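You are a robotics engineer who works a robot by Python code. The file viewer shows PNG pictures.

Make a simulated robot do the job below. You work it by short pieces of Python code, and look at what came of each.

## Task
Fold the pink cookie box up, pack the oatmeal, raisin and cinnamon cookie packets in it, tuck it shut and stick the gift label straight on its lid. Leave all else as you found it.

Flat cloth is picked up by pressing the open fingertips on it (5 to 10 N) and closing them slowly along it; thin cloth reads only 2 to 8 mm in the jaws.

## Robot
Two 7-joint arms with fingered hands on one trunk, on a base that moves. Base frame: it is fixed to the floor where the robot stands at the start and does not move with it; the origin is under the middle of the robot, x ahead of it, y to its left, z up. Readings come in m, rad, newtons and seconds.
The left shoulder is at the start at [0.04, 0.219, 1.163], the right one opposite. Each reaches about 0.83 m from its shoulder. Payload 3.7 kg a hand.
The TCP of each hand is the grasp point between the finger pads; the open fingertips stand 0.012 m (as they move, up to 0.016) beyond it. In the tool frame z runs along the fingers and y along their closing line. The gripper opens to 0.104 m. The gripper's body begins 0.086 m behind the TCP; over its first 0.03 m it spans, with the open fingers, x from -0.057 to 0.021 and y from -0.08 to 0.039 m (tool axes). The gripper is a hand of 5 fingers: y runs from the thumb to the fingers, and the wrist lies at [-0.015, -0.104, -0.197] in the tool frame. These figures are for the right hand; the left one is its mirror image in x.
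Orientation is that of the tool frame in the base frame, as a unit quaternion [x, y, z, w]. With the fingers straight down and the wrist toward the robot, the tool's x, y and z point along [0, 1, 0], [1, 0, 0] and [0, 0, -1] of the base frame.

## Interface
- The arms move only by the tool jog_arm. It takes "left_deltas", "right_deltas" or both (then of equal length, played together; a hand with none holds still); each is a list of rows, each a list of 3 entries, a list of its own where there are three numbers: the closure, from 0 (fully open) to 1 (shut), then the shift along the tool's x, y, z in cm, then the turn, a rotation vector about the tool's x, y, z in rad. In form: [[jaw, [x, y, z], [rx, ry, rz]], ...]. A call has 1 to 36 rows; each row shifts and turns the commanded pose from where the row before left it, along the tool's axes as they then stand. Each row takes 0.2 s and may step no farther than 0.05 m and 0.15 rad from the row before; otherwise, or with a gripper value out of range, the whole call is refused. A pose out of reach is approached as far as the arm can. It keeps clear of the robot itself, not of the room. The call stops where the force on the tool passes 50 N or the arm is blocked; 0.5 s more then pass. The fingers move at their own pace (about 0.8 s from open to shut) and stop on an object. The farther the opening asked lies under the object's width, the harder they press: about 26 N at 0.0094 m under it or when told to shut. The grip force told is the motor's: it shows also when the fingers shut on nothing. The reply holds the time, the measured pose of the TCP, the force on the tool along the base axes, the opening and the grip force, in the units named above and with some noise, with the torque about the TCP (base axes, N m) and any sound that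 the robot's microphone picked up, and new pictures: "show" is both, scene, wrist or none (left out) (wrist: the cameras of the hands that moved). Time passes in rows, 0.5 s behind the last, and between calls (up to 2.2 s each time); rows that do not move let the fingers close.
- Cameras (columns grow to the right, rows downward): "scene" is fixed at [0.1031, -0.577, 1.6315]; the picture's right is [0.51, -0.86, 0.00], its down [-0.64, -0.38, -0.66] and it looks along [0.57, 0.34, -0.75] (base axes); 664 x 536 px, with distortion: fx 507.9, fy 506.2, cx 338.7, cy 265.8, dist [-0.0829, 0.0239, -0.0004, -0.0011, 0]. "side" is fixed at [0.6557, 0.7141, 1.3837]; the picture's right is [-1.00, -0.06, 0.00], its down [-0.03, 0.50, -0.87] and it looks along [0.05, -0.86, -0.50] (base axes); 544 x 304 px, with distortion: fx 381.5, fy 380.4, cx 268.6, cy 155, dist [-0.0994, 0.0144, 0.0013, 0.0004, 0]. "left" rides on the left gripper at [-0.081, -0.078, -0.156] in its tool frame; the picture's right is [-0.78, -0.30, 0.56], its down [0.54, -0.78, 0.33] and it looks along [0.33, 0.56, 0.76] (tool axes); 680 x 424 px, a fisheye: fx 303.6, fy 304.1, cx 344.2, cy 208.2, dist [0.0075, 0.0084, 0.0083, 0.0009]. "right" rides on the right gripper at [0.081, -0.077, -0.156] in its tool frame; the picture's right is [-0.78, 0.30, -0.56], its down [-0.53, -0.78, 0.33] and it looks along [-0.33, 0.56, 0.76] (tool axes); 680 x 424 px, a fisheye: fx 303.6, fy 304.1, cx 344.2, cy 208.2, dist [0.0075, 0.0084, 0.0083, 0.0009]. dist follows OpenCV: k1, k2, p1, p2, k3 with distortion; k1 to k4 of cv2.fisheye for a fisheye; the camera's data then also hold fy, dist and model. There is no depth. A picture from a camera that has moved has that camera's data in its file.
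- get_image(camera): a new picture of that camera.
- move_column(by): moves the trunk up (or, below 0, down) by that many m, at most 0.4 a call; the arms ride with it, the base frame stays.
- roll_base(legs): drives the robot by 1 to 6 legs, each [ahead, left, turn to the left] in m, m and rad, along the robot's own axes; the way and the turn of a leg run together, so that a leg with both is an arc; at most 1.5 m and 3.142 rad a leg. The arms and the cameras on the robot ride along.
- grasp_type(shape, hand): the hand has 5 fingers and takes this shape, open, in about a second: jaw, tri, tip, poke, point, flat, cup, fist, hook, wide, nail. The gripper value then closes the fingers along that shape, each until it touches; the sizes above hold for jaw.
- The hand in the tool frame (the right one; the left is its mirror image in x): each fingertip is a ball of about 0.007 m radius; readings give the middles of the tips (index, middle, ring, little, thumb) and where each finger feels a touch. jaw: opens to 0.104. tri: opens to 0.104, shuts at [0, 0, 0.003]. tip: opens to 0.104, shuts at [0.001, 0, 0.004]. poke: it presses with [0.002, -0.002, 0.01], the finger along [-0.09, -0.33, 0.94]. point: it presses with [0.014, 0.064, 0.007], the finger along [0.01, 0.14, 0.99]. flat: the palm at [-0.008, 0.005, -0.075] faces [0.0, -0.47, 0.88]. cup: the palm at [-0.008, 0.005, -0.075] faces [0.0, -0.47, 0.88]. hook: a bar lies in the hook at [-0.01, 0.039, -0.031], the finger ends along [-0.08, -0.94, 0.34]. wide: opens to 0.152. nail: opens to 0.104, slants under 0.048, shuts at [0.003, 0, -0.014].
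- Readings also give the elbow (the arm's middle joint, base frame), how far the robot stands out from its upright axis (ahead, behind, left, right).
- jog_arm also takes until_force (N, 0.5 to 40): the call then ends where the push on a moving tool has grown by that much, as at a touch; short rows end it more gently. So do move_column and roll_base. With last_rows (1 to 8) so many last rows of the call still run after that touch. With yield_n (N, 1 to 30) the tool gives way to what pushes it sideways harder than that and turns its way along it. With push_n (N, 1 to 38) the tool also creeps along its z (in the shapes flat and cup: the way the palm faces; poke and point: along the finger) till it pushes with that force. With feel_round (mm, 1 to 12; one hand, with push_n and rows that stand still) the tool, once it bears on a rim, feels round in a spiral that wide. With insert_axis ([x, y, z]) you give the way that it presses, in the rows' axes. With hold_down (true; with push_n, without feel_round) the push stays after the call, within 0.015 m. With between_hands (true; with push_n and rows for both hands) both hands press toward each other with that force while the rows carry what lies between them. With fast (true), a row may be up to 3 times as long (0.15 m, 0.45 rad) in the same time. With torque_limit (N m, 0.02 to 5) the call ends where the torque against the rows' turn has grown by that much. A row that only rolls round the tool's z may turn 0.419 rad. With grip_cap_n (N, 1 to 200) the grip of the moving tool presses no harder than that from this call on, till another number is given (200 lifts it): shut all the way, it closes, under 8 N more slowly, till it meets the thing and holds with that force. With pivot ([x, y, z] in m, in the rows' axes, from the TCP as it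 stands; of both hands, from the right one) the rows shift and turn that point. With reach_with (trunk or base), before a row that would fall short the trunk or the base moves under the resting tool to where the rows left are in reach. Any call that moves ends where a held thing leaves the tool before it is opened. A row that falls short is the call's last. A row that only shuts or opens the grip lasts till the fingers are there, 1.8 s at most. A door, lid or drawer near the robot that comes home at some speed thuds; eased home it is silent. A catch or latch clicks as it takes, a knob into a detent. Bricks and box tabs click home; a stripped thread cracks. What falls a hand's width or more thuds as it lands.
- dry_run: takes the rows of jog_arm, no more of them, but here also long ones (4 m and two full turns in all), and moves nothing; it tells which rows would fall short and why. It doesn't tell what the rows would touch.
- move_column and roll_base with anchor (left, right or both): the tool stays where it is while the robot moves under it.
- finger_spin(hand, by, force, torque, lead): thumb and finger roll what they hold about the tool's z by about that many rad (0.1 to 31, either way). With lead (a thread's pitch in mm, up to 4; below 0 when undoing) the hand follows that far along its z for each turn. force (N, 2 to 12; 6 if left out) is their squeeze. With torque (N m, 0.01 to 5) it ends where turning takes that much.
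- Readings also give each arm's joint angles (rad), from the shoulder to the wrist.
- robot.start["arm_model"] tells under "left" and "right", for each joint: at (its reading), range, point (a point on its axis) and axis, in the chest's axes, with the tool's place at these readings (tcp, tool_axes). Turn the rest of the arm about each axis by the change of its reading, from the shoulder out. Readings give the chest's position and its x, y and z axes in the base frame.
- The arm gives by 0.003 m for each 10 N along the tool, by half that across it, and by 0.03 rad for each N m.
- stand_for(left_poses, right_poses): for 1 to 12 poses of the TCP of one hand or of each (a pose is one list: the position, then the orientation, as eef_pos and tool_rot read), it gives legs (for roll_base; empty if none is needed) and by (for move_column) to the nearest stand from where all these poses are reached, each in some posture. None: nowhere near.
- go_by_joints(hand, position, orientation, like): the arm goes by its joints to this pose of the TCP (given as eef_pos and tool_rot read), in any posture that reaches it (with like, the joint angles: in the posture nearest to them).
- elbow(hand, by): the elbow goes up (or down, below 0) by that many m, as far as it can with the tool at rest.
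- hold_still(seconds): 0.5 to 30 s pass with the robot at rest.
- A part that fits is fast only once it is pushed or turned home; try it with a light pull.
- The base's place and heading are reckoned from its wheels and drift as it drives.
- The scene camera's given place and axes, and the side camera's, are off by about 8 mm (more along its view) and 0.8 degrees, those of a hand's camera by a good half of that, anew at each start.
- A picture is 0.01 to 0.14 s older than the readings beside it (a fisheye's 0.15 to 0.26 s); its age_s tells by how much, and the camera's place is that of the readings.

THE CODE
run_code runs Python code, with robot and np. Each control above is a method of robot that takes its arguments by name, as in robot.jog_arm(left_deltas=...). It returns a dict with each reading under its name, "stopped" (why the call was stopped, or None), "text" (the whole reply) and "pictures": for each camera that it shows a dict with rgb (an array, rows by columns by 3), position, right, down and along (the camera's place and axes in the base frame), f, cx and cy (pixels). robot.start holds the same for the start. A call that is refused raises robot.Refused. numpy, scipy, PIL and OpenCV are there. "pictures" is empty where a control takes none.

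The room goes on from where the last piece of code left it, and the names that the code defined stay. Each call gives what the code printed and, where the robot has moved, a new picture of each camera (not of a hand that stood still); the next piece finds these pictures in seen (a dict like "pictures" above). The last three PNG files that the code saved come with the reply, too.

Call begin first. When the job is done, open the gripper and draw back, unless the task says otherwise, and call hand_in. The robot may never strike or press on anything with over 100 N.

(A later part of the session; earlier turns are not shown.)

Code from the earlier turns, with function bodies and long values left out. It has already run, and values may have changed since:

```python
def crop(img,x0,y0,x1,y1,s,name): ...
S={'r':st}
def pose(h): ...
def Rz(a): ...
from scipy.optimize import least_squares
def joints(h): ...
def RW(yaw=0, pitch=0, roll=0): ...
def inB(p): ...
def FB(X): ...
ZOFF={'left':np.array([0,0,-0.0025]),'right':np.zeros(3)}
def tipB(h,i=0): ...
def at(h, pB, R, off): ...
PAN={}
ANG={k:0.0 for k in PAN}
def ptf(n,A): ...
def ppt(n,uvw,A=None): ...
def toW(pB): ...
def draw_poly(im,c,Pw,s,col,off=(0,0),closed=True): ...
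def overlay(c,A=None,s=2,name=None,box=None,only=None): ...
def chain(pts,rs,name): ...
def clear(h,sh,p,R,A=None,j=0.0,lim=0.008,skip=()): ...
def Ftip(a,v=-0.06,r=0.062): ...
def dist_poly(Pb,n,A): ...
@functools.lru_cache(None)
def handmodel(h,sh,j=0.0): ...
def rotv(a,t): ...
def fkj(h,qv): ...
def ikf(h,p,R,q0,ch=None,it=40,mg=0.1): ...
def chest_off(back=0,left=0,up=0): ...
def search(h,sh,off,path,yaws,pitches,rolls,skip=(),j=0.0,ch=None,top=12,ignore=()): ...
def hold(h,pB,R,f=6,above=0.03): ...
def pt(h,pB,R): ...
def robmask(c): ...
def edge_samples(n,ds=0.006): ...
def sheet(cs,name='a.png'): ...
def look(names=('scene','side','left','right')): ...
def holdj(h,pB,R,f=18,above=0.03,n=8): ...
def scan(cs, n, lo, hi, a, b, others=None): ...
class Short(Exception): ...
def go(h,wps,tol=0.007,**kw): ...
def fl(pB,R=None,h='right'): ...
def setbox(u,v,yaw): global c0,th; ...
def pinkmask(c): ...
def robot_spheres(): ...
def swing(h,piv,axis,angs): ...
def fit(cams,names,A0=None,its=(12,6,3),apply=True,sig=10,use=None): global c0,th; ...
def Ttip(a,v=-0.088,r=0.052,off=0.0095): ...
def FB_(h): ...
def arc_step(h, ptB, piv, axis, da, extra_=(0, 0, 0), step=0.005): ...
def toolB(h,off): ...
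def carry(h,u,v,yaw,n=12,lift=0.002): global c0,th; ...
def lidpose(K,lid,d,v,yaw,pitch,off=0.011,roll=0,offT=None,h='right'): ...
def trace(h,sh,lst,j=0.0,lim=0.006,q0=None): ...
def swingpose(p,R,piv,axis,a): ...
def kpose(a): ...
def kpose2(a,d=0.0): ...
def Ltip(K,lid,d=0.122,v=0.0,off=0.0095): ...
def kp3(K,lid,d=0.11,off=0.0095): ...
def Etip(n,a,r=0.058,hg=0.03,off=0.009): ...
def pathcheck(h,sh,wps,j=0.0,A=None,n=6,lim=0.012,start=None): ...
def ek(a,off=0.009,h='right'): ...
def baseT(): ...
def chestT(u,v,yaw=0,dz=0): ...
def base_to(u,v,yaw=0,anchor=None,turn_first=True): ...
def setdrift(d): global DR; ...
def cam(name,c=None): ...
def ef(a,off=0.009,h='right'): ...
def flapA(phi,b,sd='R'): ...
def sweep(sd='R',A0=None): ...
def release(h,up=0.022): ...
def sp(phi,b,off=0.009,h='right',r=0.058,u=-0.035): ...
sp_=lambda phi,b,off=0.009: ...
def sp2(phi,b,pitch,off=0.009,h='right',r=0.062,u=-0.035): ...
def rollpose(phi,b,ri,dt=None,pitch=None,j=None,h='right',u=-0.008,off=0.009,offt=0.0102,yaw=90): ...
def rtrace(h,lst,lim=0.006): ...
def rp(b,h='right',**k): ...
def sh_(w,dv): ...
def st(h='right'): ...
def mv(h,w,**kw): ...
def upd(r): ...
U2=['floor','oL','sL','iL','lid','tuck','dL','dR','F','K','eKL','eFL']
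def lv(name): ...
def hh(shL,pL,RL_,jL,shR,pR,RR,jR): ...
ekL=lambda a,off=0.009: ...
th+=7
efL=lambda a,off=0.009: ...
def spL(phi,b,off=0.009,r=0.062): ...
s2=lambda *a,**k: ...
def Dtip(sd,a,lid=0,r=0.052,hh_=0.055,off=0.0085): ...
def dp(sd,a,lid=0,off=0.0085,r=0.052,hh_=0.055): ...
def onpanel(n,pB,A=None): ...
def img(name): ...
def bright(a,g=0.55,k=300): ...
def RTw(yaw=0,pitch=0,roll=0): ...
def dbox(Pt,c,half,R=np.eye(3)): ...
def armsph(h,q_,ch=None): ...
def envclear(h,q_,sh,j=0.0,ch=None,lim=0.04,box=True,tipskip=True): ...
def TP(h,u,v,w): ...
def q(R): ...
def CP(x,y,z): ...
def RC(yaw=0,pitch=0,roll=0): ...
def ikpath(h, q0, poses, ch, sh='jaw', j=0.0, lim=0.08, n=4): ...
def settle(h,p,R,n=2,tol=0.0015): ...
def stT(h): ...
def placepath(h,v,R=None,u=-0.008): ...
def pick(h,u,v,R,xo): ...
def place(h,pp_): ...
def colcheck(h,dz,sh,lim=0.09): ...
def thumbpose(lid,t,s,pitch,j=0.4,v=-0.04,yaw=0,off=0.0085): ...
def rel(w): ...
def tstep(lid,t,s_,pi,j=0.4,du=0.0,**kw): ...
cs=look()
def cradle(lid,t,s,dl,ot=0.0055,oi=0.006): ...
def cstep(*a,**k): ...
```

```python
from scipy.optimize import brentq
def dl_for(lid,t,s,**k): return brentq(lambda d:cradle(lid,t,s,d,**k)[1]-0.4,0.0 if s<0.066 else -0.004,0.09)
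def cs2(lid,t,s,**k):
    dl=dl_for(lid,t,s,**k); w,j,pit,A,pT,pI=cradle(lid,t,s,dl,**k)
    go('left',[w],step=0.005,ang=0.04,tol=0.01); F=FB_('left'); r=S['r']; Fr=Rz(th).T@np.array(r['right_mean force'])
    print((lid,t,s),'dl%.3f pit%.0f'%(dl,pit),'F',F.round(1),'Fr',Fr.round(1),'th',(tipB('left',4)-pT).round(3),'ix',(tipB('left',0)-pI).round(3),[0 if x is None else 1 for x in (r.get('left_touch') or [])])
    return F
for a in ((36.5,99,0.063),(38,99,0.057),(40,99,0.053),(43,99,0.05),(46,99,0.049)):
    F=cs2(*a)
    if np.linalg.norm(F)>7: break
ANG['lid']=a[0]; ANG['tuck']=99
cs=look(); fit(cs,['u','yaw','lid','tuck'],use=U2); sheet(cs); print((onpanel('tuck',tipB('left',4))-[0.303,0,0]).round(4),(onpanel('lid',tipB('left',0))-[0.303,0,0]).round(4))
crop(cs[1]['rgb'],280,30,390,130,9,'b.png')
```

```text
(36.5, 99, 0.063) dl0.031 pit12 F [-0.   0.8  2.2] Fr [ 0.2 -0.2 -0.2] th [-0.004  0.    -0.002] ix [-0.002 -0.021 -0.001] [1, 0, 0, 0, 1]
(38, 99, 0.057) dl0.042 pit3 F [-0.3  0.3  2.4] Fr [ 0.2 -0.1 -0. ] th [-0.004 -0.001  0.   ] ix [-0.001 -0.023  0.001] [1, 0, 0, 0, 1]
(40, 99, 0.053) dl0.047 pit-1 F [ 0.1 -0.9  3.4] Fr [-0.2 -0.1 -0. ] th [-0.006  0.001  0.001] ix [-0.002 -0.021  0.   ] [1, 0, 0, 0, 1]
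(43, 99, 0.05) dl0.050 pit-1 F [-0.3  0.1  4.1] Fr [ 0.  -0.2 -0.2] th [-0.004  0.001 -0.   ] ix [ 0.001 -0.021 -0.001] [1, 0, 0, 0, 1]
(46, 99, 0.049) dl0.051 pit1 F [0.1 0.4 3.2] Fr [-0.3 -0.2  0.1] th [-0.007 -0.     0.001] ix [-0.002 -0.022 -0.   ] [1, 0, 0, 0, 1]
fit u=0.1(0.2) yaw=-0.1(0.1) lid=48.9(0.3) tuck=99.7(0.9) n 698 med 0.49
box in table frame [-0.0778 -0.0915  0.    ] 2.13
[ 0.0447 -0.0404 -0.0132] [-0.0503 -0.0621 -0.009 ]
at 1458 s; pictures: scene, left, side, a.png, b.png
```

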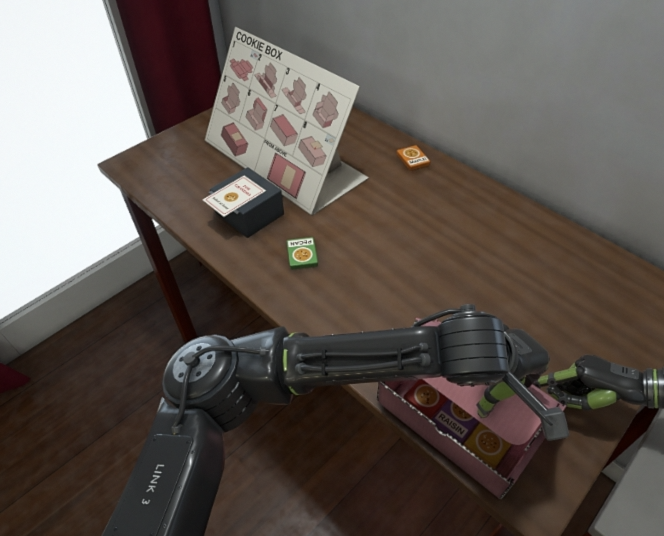

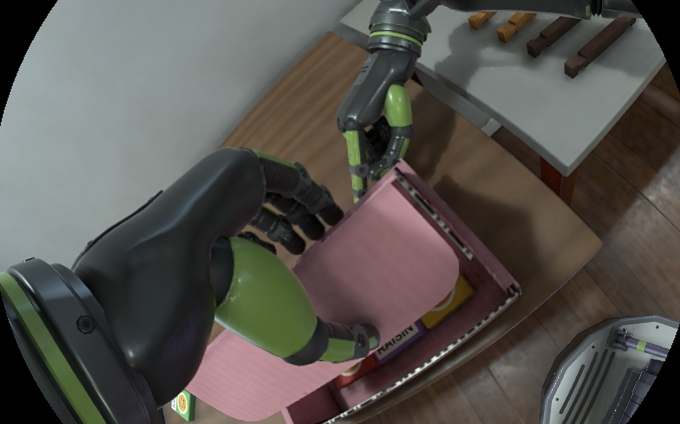

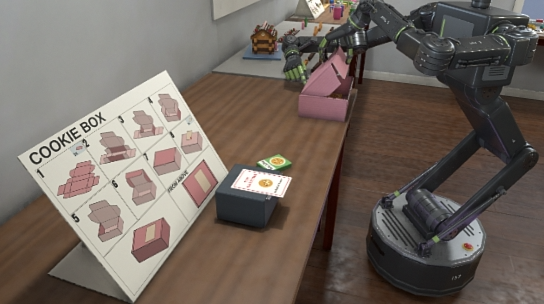

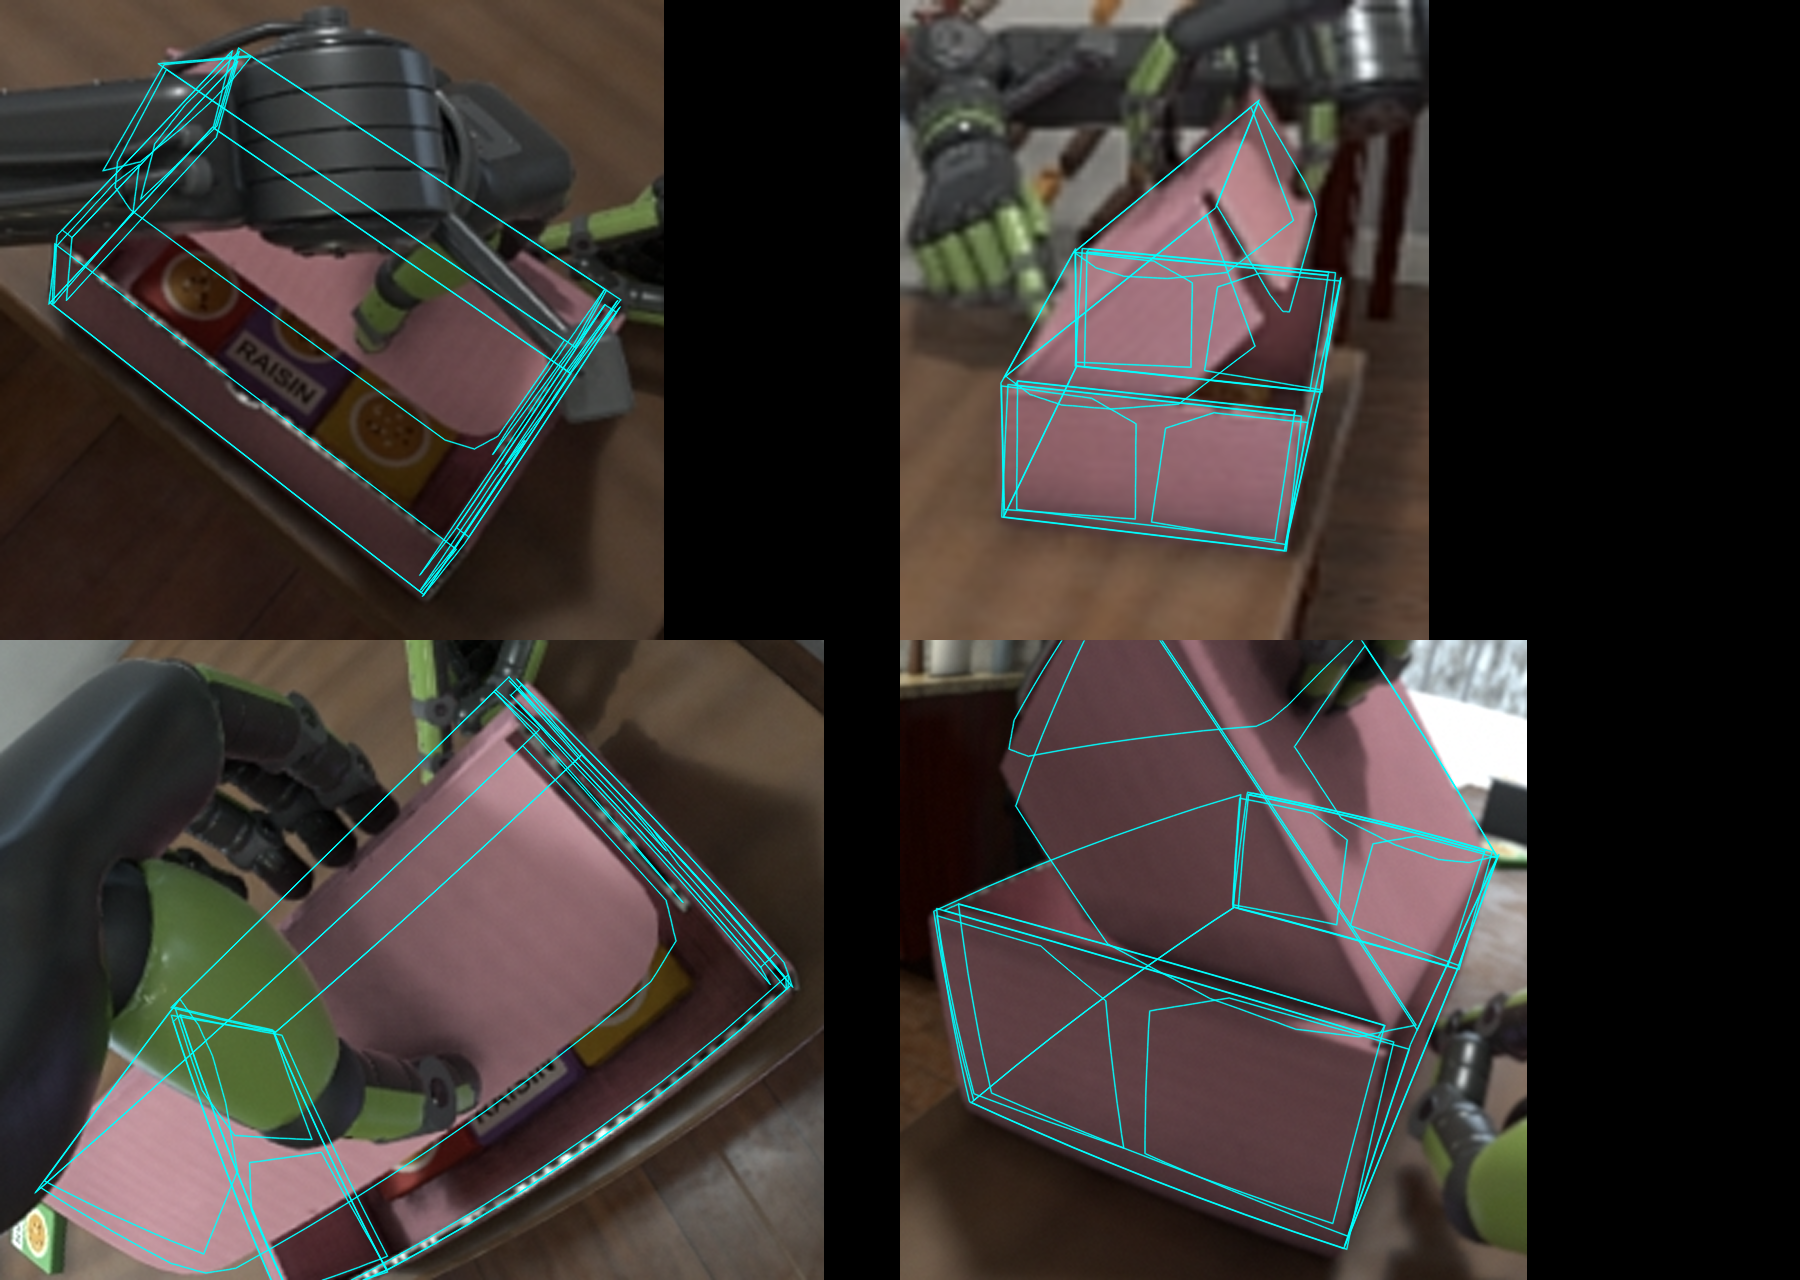

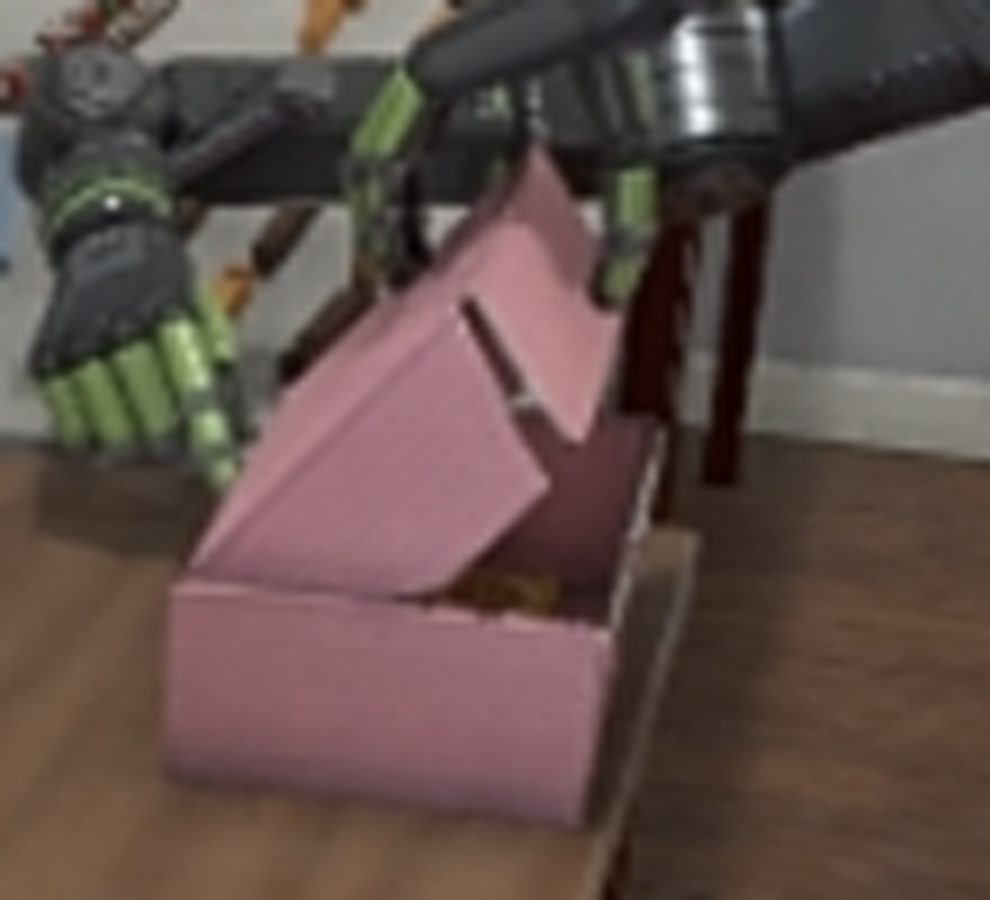

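```python
print(U2); ANG['dL']=88; ANG['dR']=90
for l0,t0_ in ((44,95),(46,99)):
    ANG['lid']=l0; ANG['tuck']=t0_
    fit([cs[1],cs[2]],['lid','tuck'],use=['lid','tuck'],its=(6,3))
print((onpanel('tuck',tipB('left',4))-[0.303,0,0]).round(4),(onpanel('lid',tipB('left',0))-[0.303,0,0]).round(4),S['r']['left_fingertips'])
st('left')
sheet(cs)
```

```text
['floor', 'oL', 'sL', 'iL', 'lid', 'tuck', 'dL', 'dR', 'F', 'K', 'eKL', 'eFL']
fit lid=46.9(0.7) tuck=97.5(1.1) n 57 med 0.58
box in table frame [-0.0778 -0.0915  0.    ] 2.13
fit lid=49.4(0.5) tuck=101.0(1.1) n 57 med 0.67
box in table frame [-0.0778 -0.0915  0.    ] 2.13
[ 0.043  -0.0404 -0.0144] [-0.0503 -0.0621 -0.0098] [[-0.0059, 0.0375, 0.0034], [0.0106, 0.0356, 0.004], [0.0269, 0.0323, 0.0007], [0.043, 0.0316, -0.0119], [-0.0009, -0.0438, 0.0028]]
F [0.  0.6 2.6] gap 0.062 gf 0.5 tcp [-0.0165 -0.0486  0.1561] touch [[0.015, -0.063, 0.15], None, None, None, [-0.054, -0.04, 0.149]]
at 1458 s; pictures: scene, side, a.png
```

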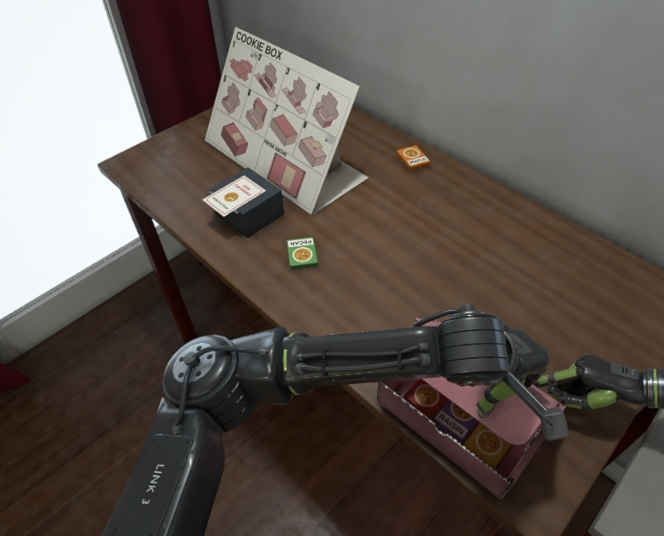

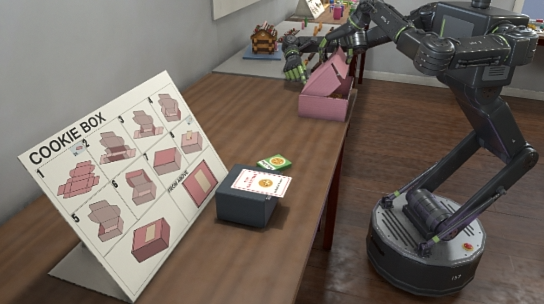

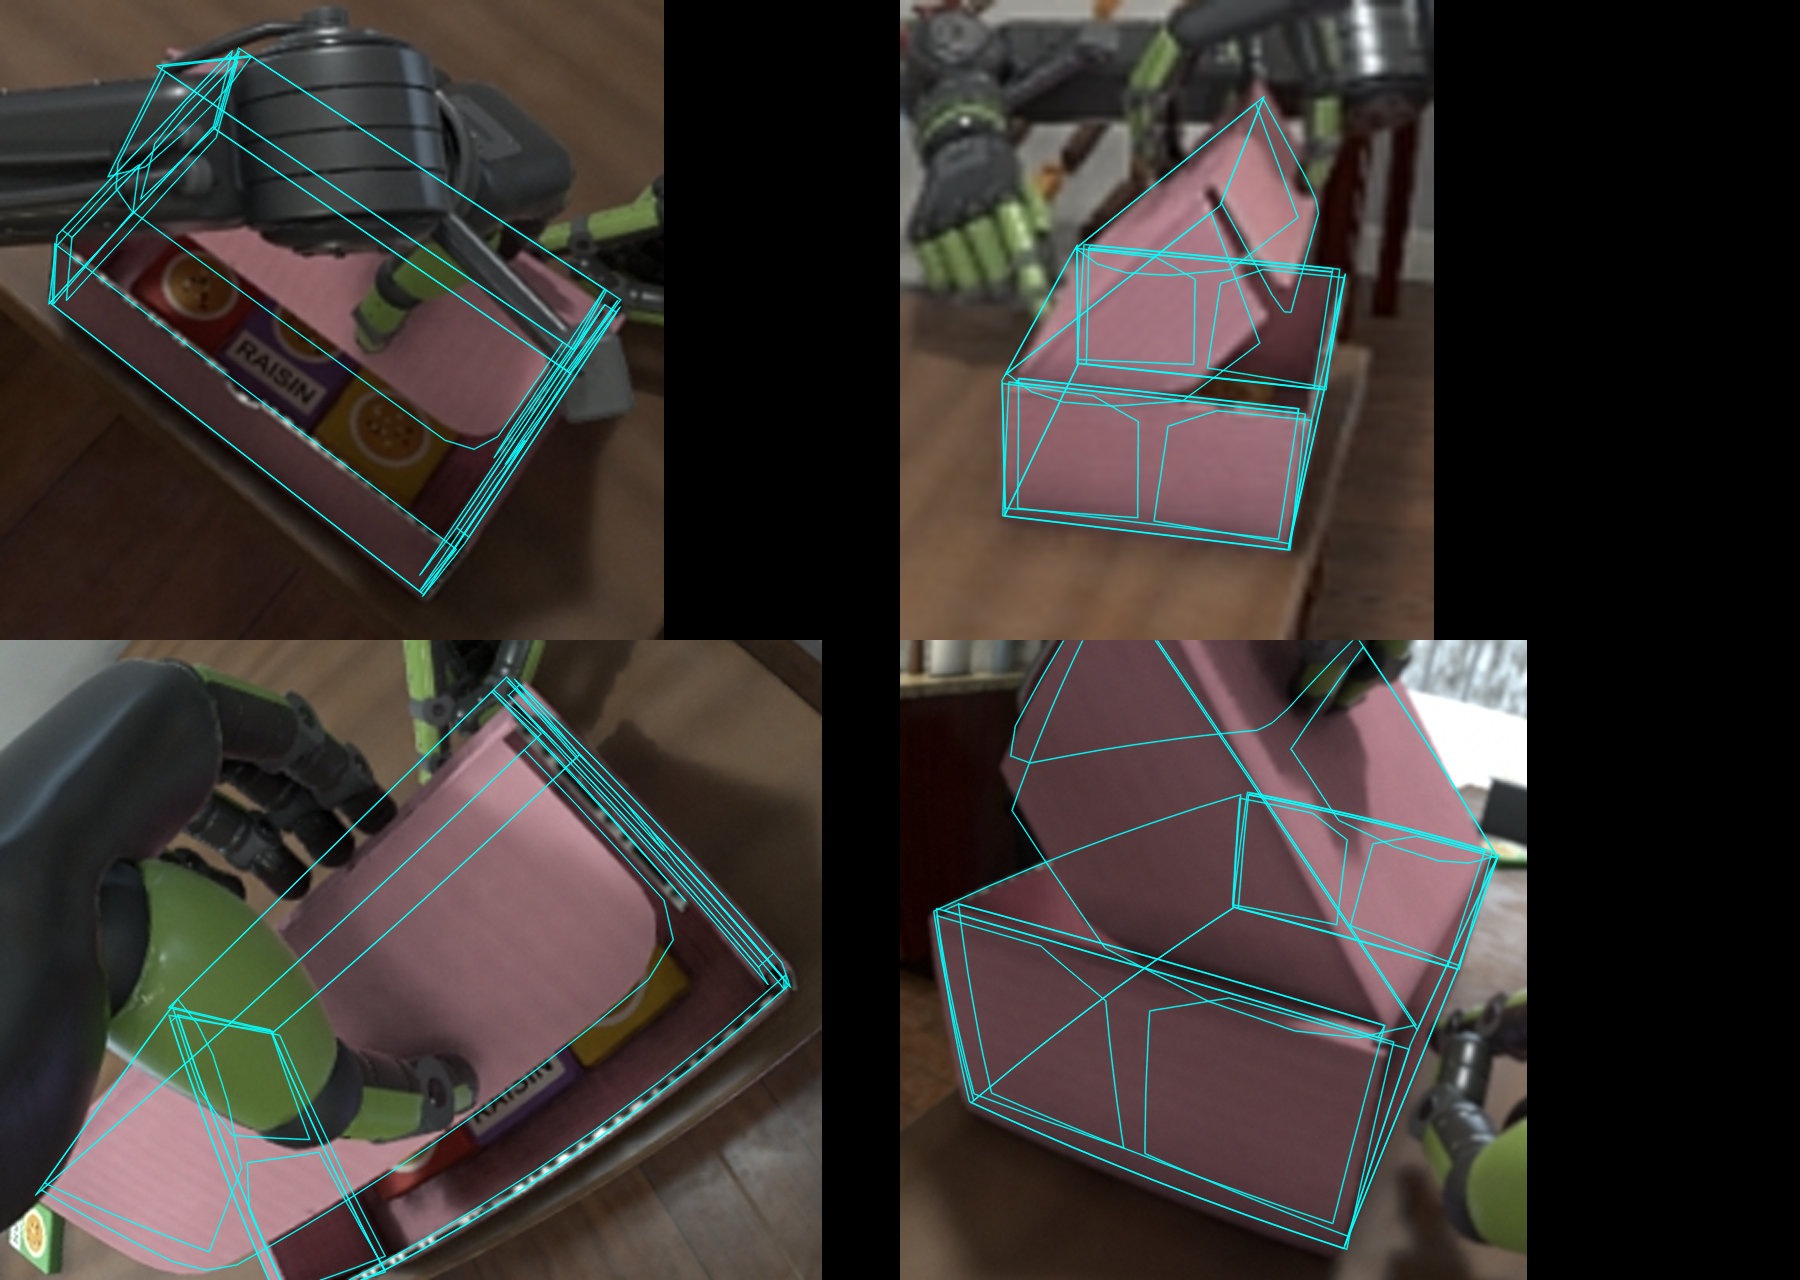

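```python
TI=np.array([-0.0059,0.0375,0.0034]); TT=np.array([-0.0009,-0.0445,0.0028])
def cradle3(lid,t,s,ot=0.007,oi=0.0068):
    A=dict(ANG);A['lid']=lid;A['tuck']=t
    pT=ppt('tuck',(0.303+s,-0.04,-ot),A)
    def f(pit):
        R=RW(-12,pit,0); pI=pT+Rz(th).T@R@(TI-TT); return onpanel('lid',pI,A)[2]+oi
    pit=brentq(f,-30,50); R=RW(-12,pit,0); pI=pT+Rz(th).T@R@(TI-TT)
    return (at('left',pT,R,TT),R),pit,A,pT,pI
def est():
    r=S['r']; t_=r.get('left_touch') or [None]*5; p,R=pose('left')
    if t_[0] is None or t_[4] is None: return None
    I=tipB('left',0); T_=tipB('left',4)
    def res_(x):
        A=dict(ANG);A['lid']=x[0];A['tuck']=x[1]
        return [1000*(onpanel('lid',I,A)[2]+0.0068),1000*(onpanel('tuck',T_,A)[2]+0.007)]
    x=least_squares(res_,[ANG['lid'],ANG['tuck']]).x; A=dict(ANG);A['lid']=x[0];A['tuck']=x[1]
    return x.round(1),round(onpanel('tuck',T_,A)[0]-0.303,3),ppt('tuck',(0.375,0,0),A).round(4)
def cs3(lid,t,s,**k):
    w,pit,A,pT,pI=cradle3(lid,t,s,**k)
    go('left',[w],step=0.005,ang=0.04,tol=0.01); F=FB_('left'); r=S['r']; Fr=Rz(th).T@np.array(r['right_mean force'])
    print((lid,t,s),'pit%.0f'%pit,'F',F.round(1),'Fr',Fr.round(1),'th',(tipB('left',4)-pT).round(3),[0 if x is None else 1 for x in (r.get('left_touch') or [])],est())
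    return F
print(est())
for a in ((49,98,0.052),(53,100,0.051),(57,101,0.05),(61,101,0.049)):
    F=cs3(*a)
    if np.linalg.norm(F)>8: break
ANG['lid']=a[0]; ANG['tuck']=101
cs=look(); sheet(cs); crop(cs[1]['rgb'],280,30,390,130,9,'b.png')
```

```text
(array([47.7, 93. ]), np.float64(0.049), array([-0.0698,  0.    ,  0.1317]))
(49, 98, 0.052) pit4 F [-1.   0.7  2.9] Fr [ 0.   0.3 -0.1] th [ 0.001  0.    -0.001] [1, 0, 0, 0, 1] (array([50.8, 98.1]), np.float64(0.047), array([-0.0675,  0.    ,  0.1195]))
(53, 100, 0.051) pit7 F [-1.1  0.7  3.2] Fr [ 0.3  0.  -0.3] th [0.001 0.001 0.001] [1, 0, 0, 0, 1] (array([54.2, 99.5]), np.float64(0.047), array([-0.0682,  0.    ,  0.1097]))
(57, 101, 0.05) pit10 F [-1.2  0.5  3.1] Fr [-0.3 -0.   0.2] th [ 0.    -0.001  0.002] [1, 0, 0, 0, 1] (array([57.9, 99.9]), np.float64(0.046), array([-0.0694,  0.    ,  0.0995]))
(61, 101, 0.049) pit12 F [-1.9  0.   4.1] Fr [ 0.  -0.1  0.4] th [0.001 0.    0.001] [1, 0, 0, 0, 1] (array([ 61.9, 101.6]), np.float64(0.045), array([-0.0686,  0.    ,  0.0884]))
at 1464 s; pictures: scene, left, side, a.png, b.png
```

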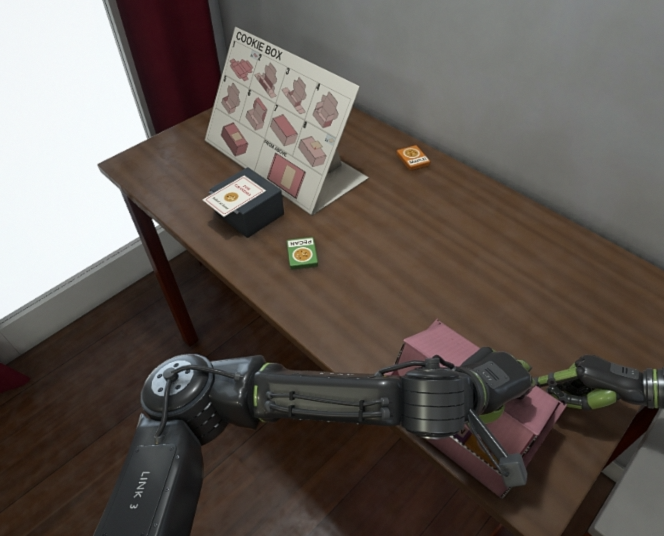

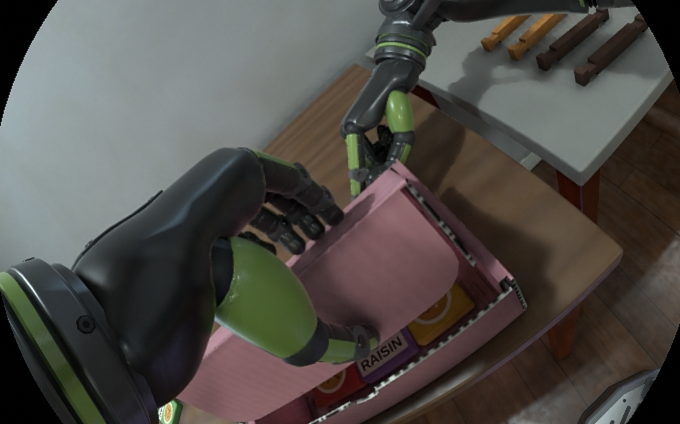

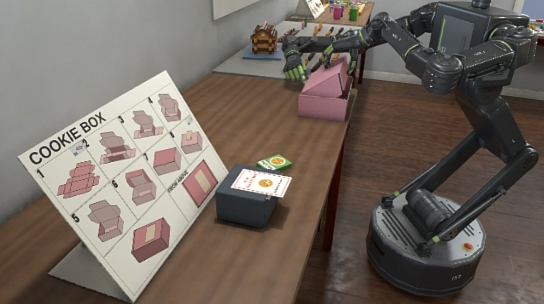

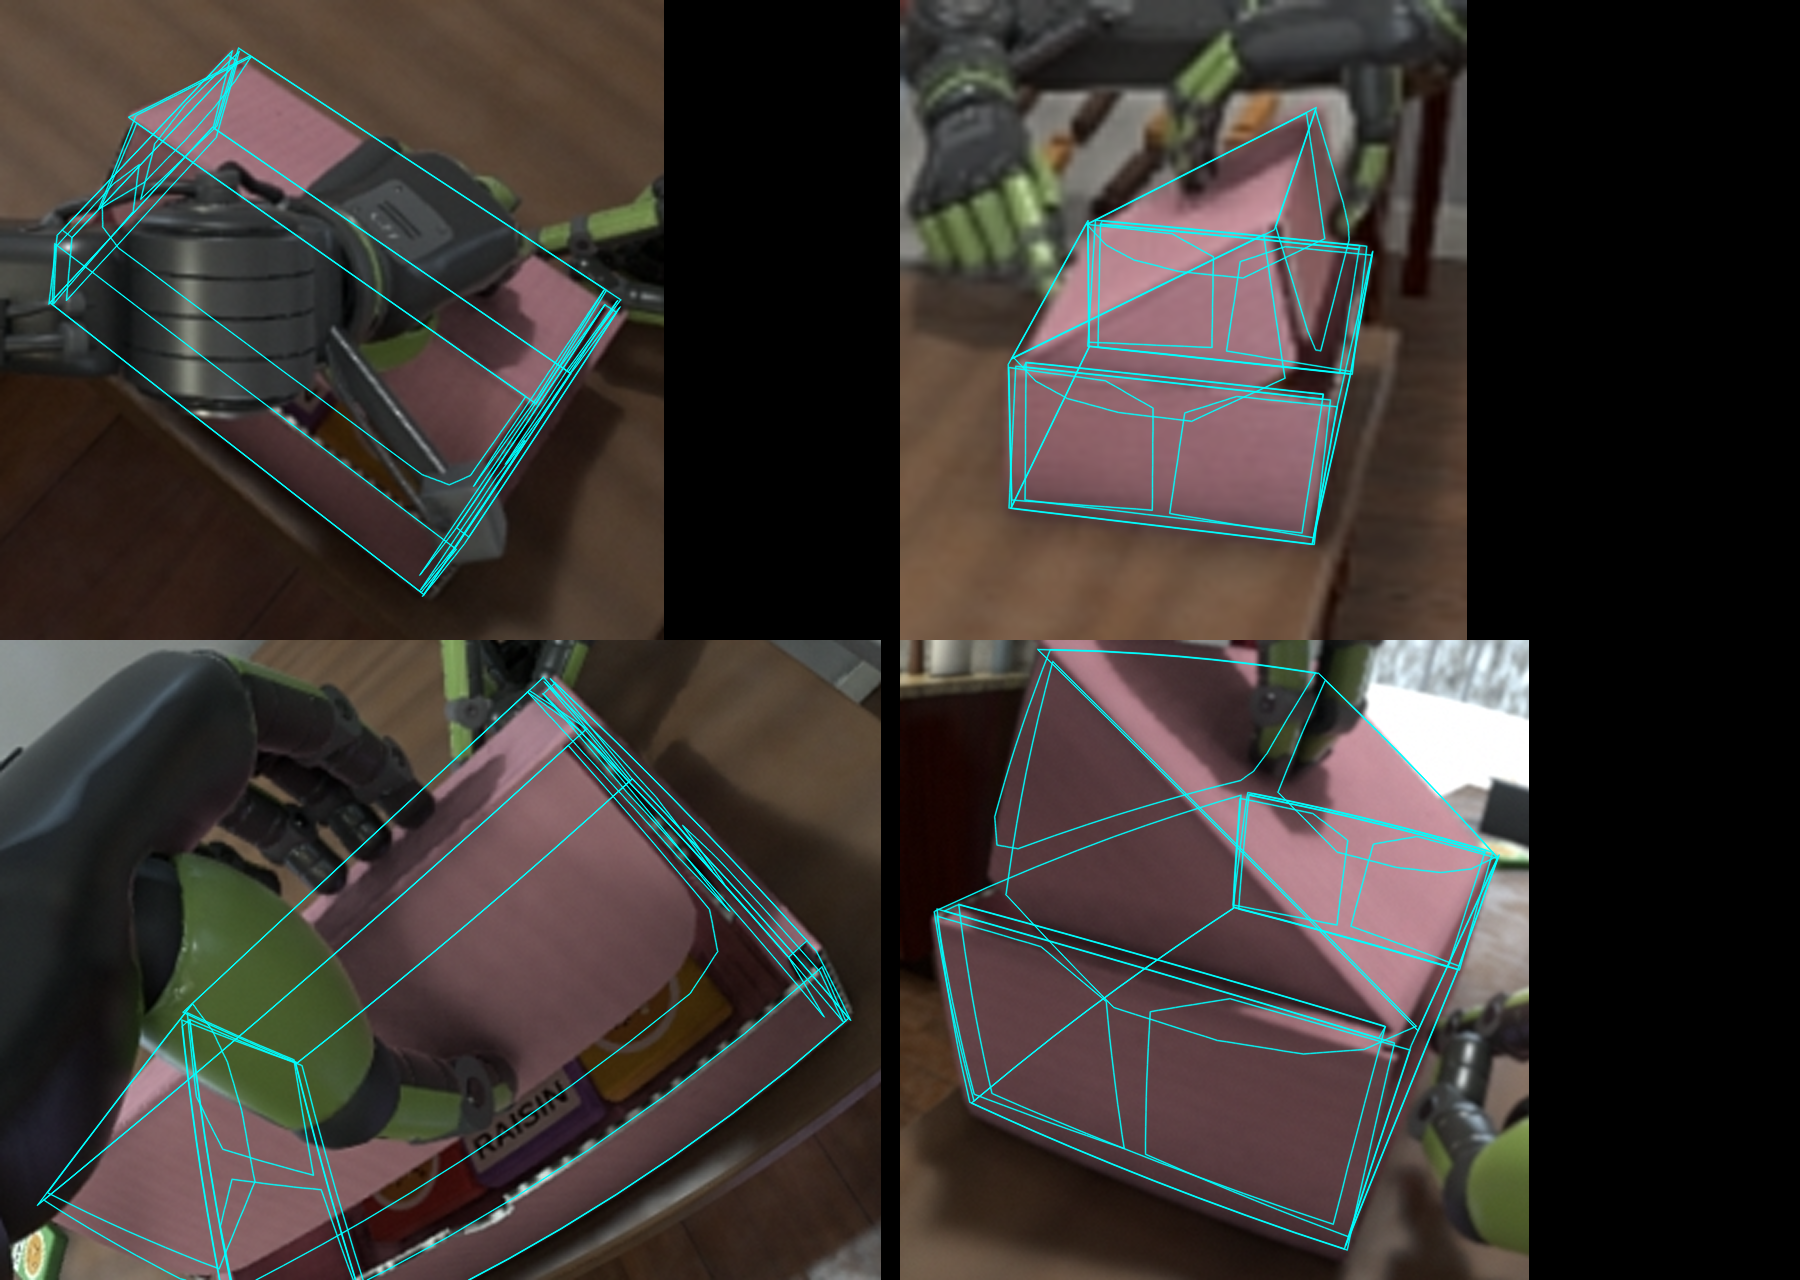

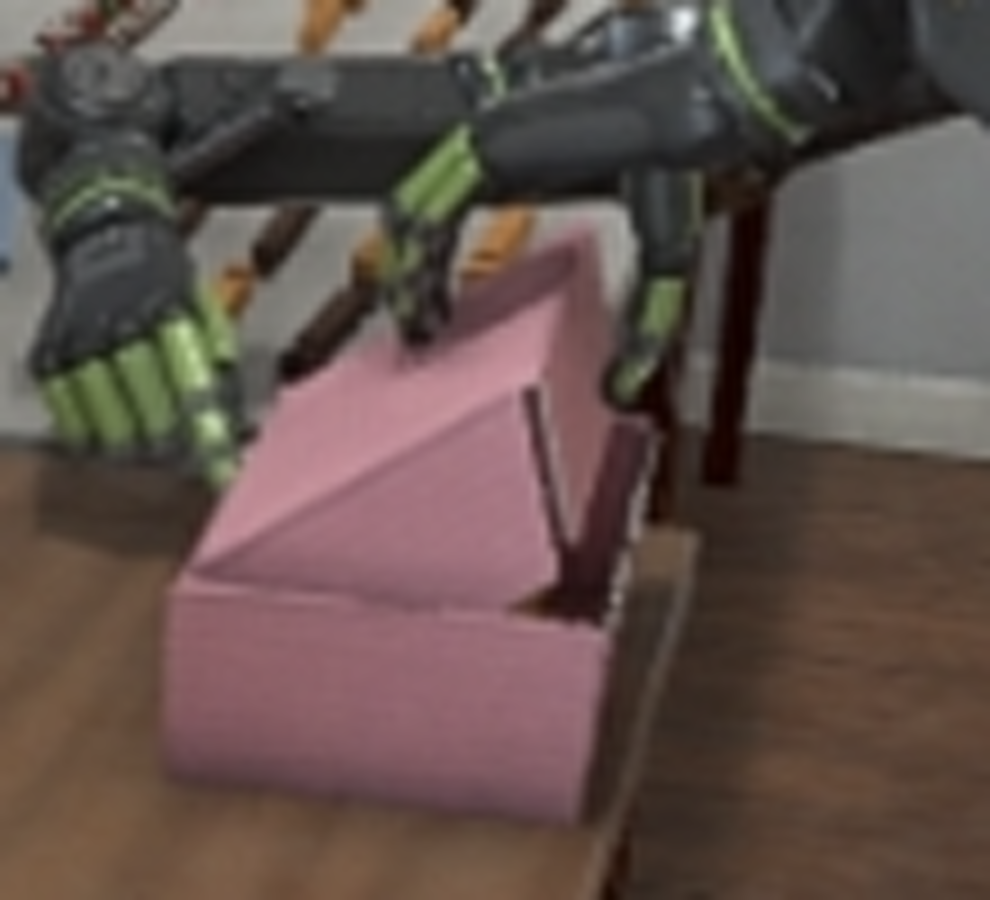

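```python
for a in ((65,99.5,0.047),(69,98,0.044),(72.5,96,0.040)):
    F=cs3(*a)
    if np.linalg.norm(F)>8: break
ANG['lid']=a[0]; ANG['tuck']=a[1]
cs=look(); sheet(cs); crop(cs[1]['rgb'],280,30,390,130,9,'b.png')
```

```text
(65, 99.5, 0.047) pit14 F [-1.6  0.1  3.7] Fr [ 0.1  0.3 -0.1] th [0. 0. 0.] [1, 1, 0, 0, 1] (array([65.6, 99.2]), np.float64(0.045), array([-0.0718,  0.    ,  0.0793]))
(69, 98, 0.044) pit16 F [-2.   0.1  4.3] Fr [-0.  -0.2 -0.4] th [ 0.    -0.002  0.   ] [1, 1, 0, 0, 1] (array([69.6, 97.9]), np.float64(0.042), array([-0.0732,  0.    ,  0.0692]))
(72.5, 96, 0.04) pit15 F [-1.7 -0.9  4.1] Fr [ 0.1 -0.5  0. ] th [ 0.002  0.002 -0.001] [1, 1, 0, 0, 1] (array([73.2, 98.4]), np.float64(0.038), array([-0.0717,  0.    ,  0.0592]))
at 1469 s; pictures: scene, left, side, a.png, b.png
```

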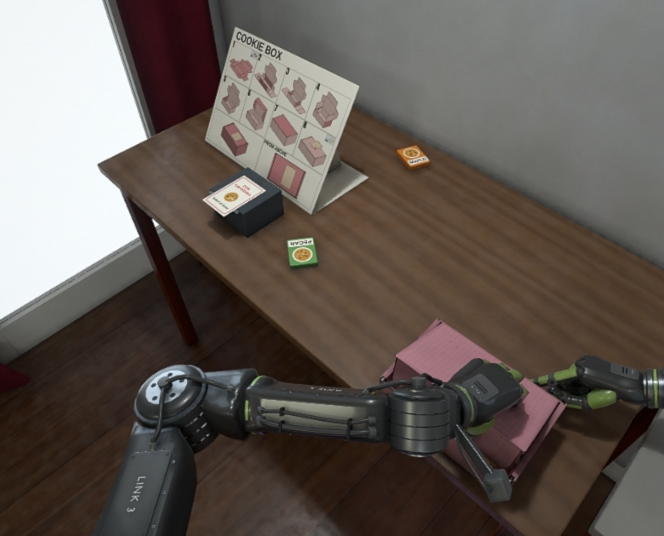

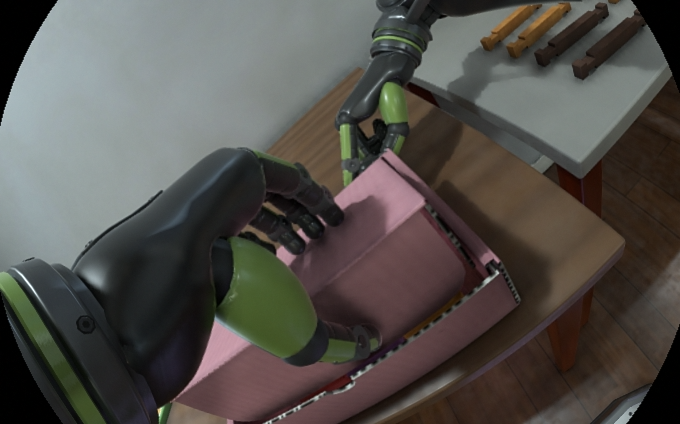

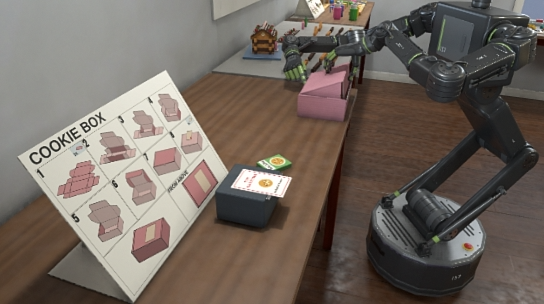

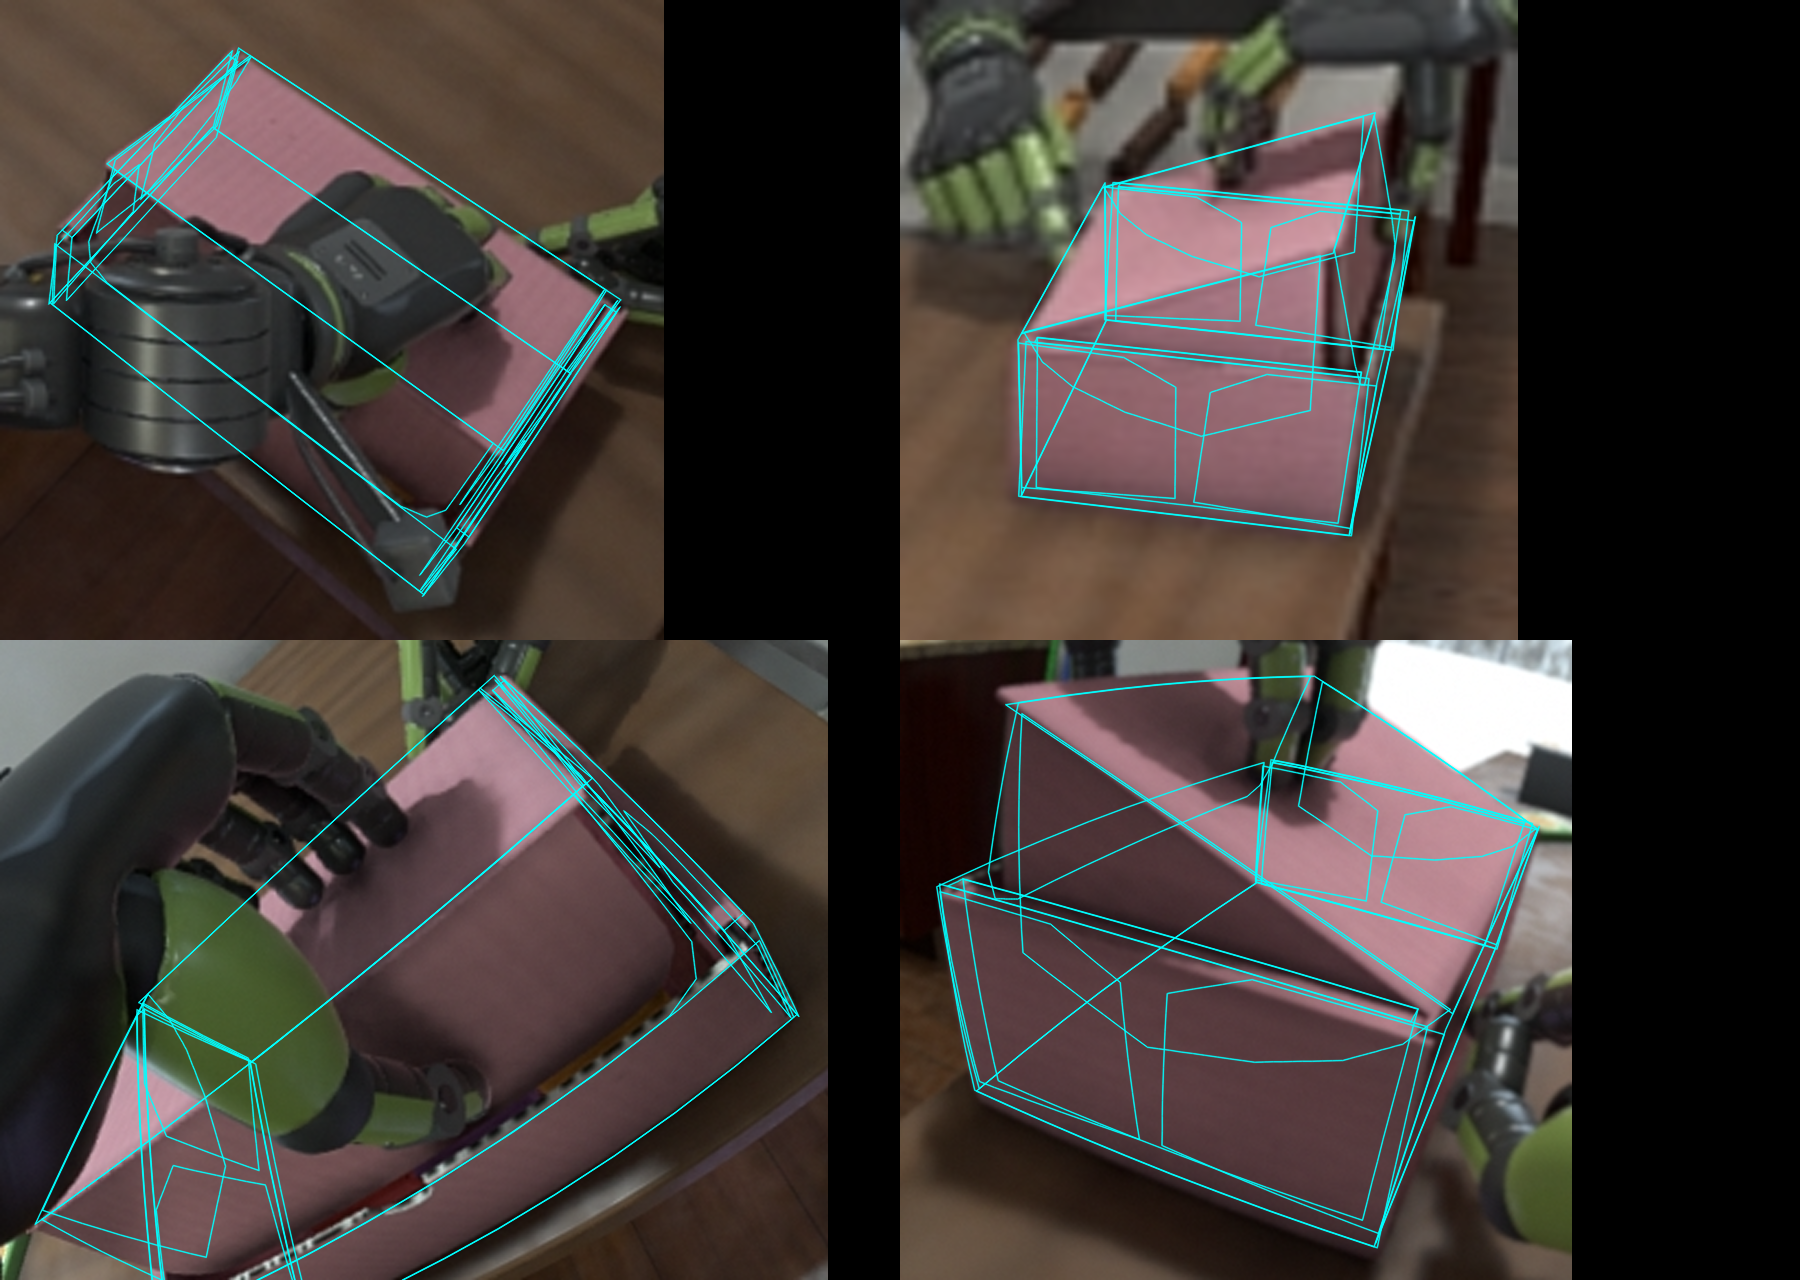

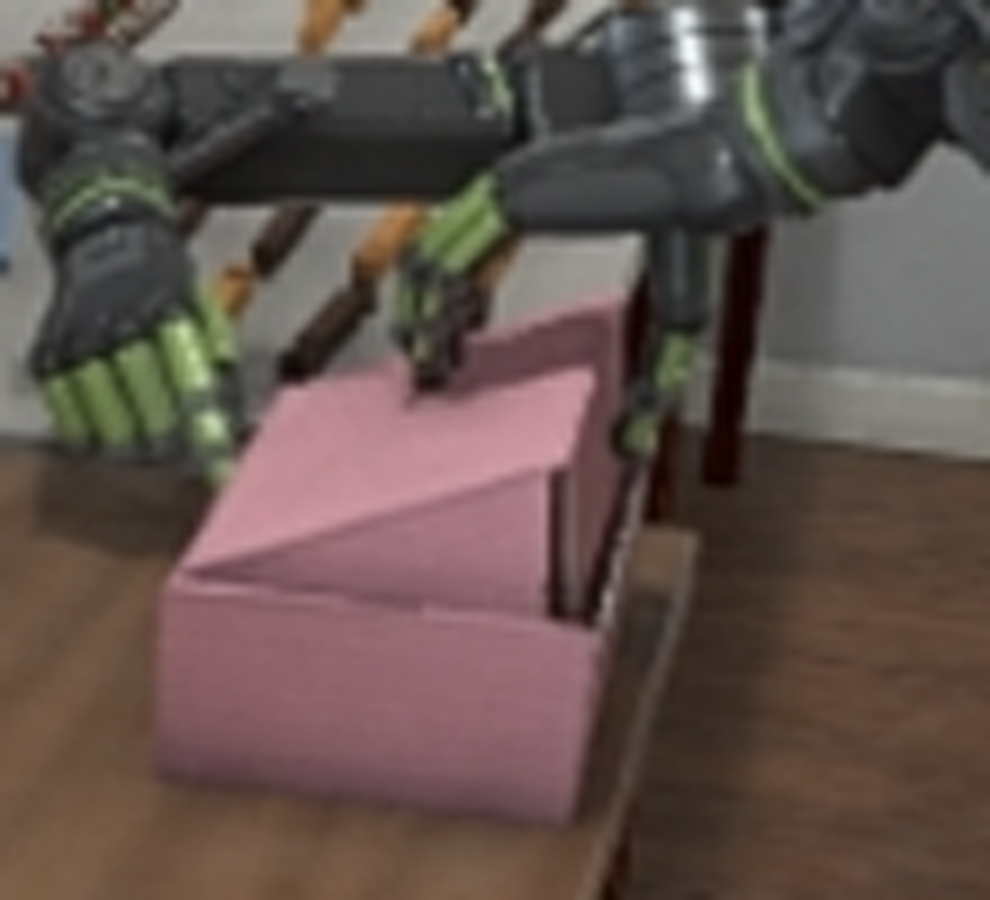

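```python
dl0=0.303-onpanel('lid',tipB('left',0),{**ANG,'lid':73.2})[0]; print(dl0)
def lidp(lid,j,pit,dl,oi=0.0068):
    A=dict(ANG);A['lid']=lid; R=RW(-12,pit,0); pI=ppt('lid',(0.303-dl,-0.062,-oi),A)
    return (at('left',pI,R,(-0.0059,0.0063+0.052*(1-j),0.0035)),R),pI
for lid,j,pit in ((75,0.34,11),(77.5,0.27,7),(81,0.2,4),(85,0.12,2),(89,0.12,1)):
    w,pI=lidp(lid,j,pit,dl0)
    go('left',[w],jaw=j,step=0.006,ang=0.05,tol=0.01); F=FB_('left'); r=S['r']
    print(lid,'F',F.round(1),'Fr',(Rz(th).T@np.array(r['right_mean force'])).round(1),'ix',(tipB('left',0)-pI).round(3),'thumb',tipB('left',4).round(3),[0 if x is None else 1 for x in (r.get('left_touch') or [])])
    if np.linalg.norm(F)>12: break
ANG['lid']=lid; ANG['tuck']=85
cs=look(); sheet(cs); crop(cs[1]['rgb'],280,30,390,130,9,'b.png')
```

```text
0.06134365291413724
75 F [0.6 0.8 3.1] Fr [-0.2 -0.3  0.3] ix [-0.001  0.001 -0.002] thumb [-0.08  -0.039  0.098] [1, 1, 0, 0, 0]
77.5 F [ 1.6 -0.4  3.5] Fr [-0.1  0.   0.1] ix [ 0.    -0.001 -0.   ] thumb [-0.085 -0.039  0.098] [1, 1, 0, 0, 0]
81 F [ 1.1 -0.9  3.2] Fr [-0.  -0.1  0.1] ix [ 0.001  0.001 -0.003] thumb [-0.095 -0.036  0.096] [0, 1, 0, 0, 0]
85 F [0.4 0.7 2.2] Fr [ 0.3 -0.2  0.4] ix [-0.    -0.     0.001] thumb [-0.104 -0.035  0.095] [0, 1, 0, 0, 0]
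89 F [-0.6  0.5  2.6] Fr [ 0.2 -0.2  0. ] ix [ 0.001  0.    -0.002] thumb [-0.104 -0.034  0.087] [0, 1, 0, 0, 0]
at 1477 s; pictures: scene, left, side, a.png, b.png
```

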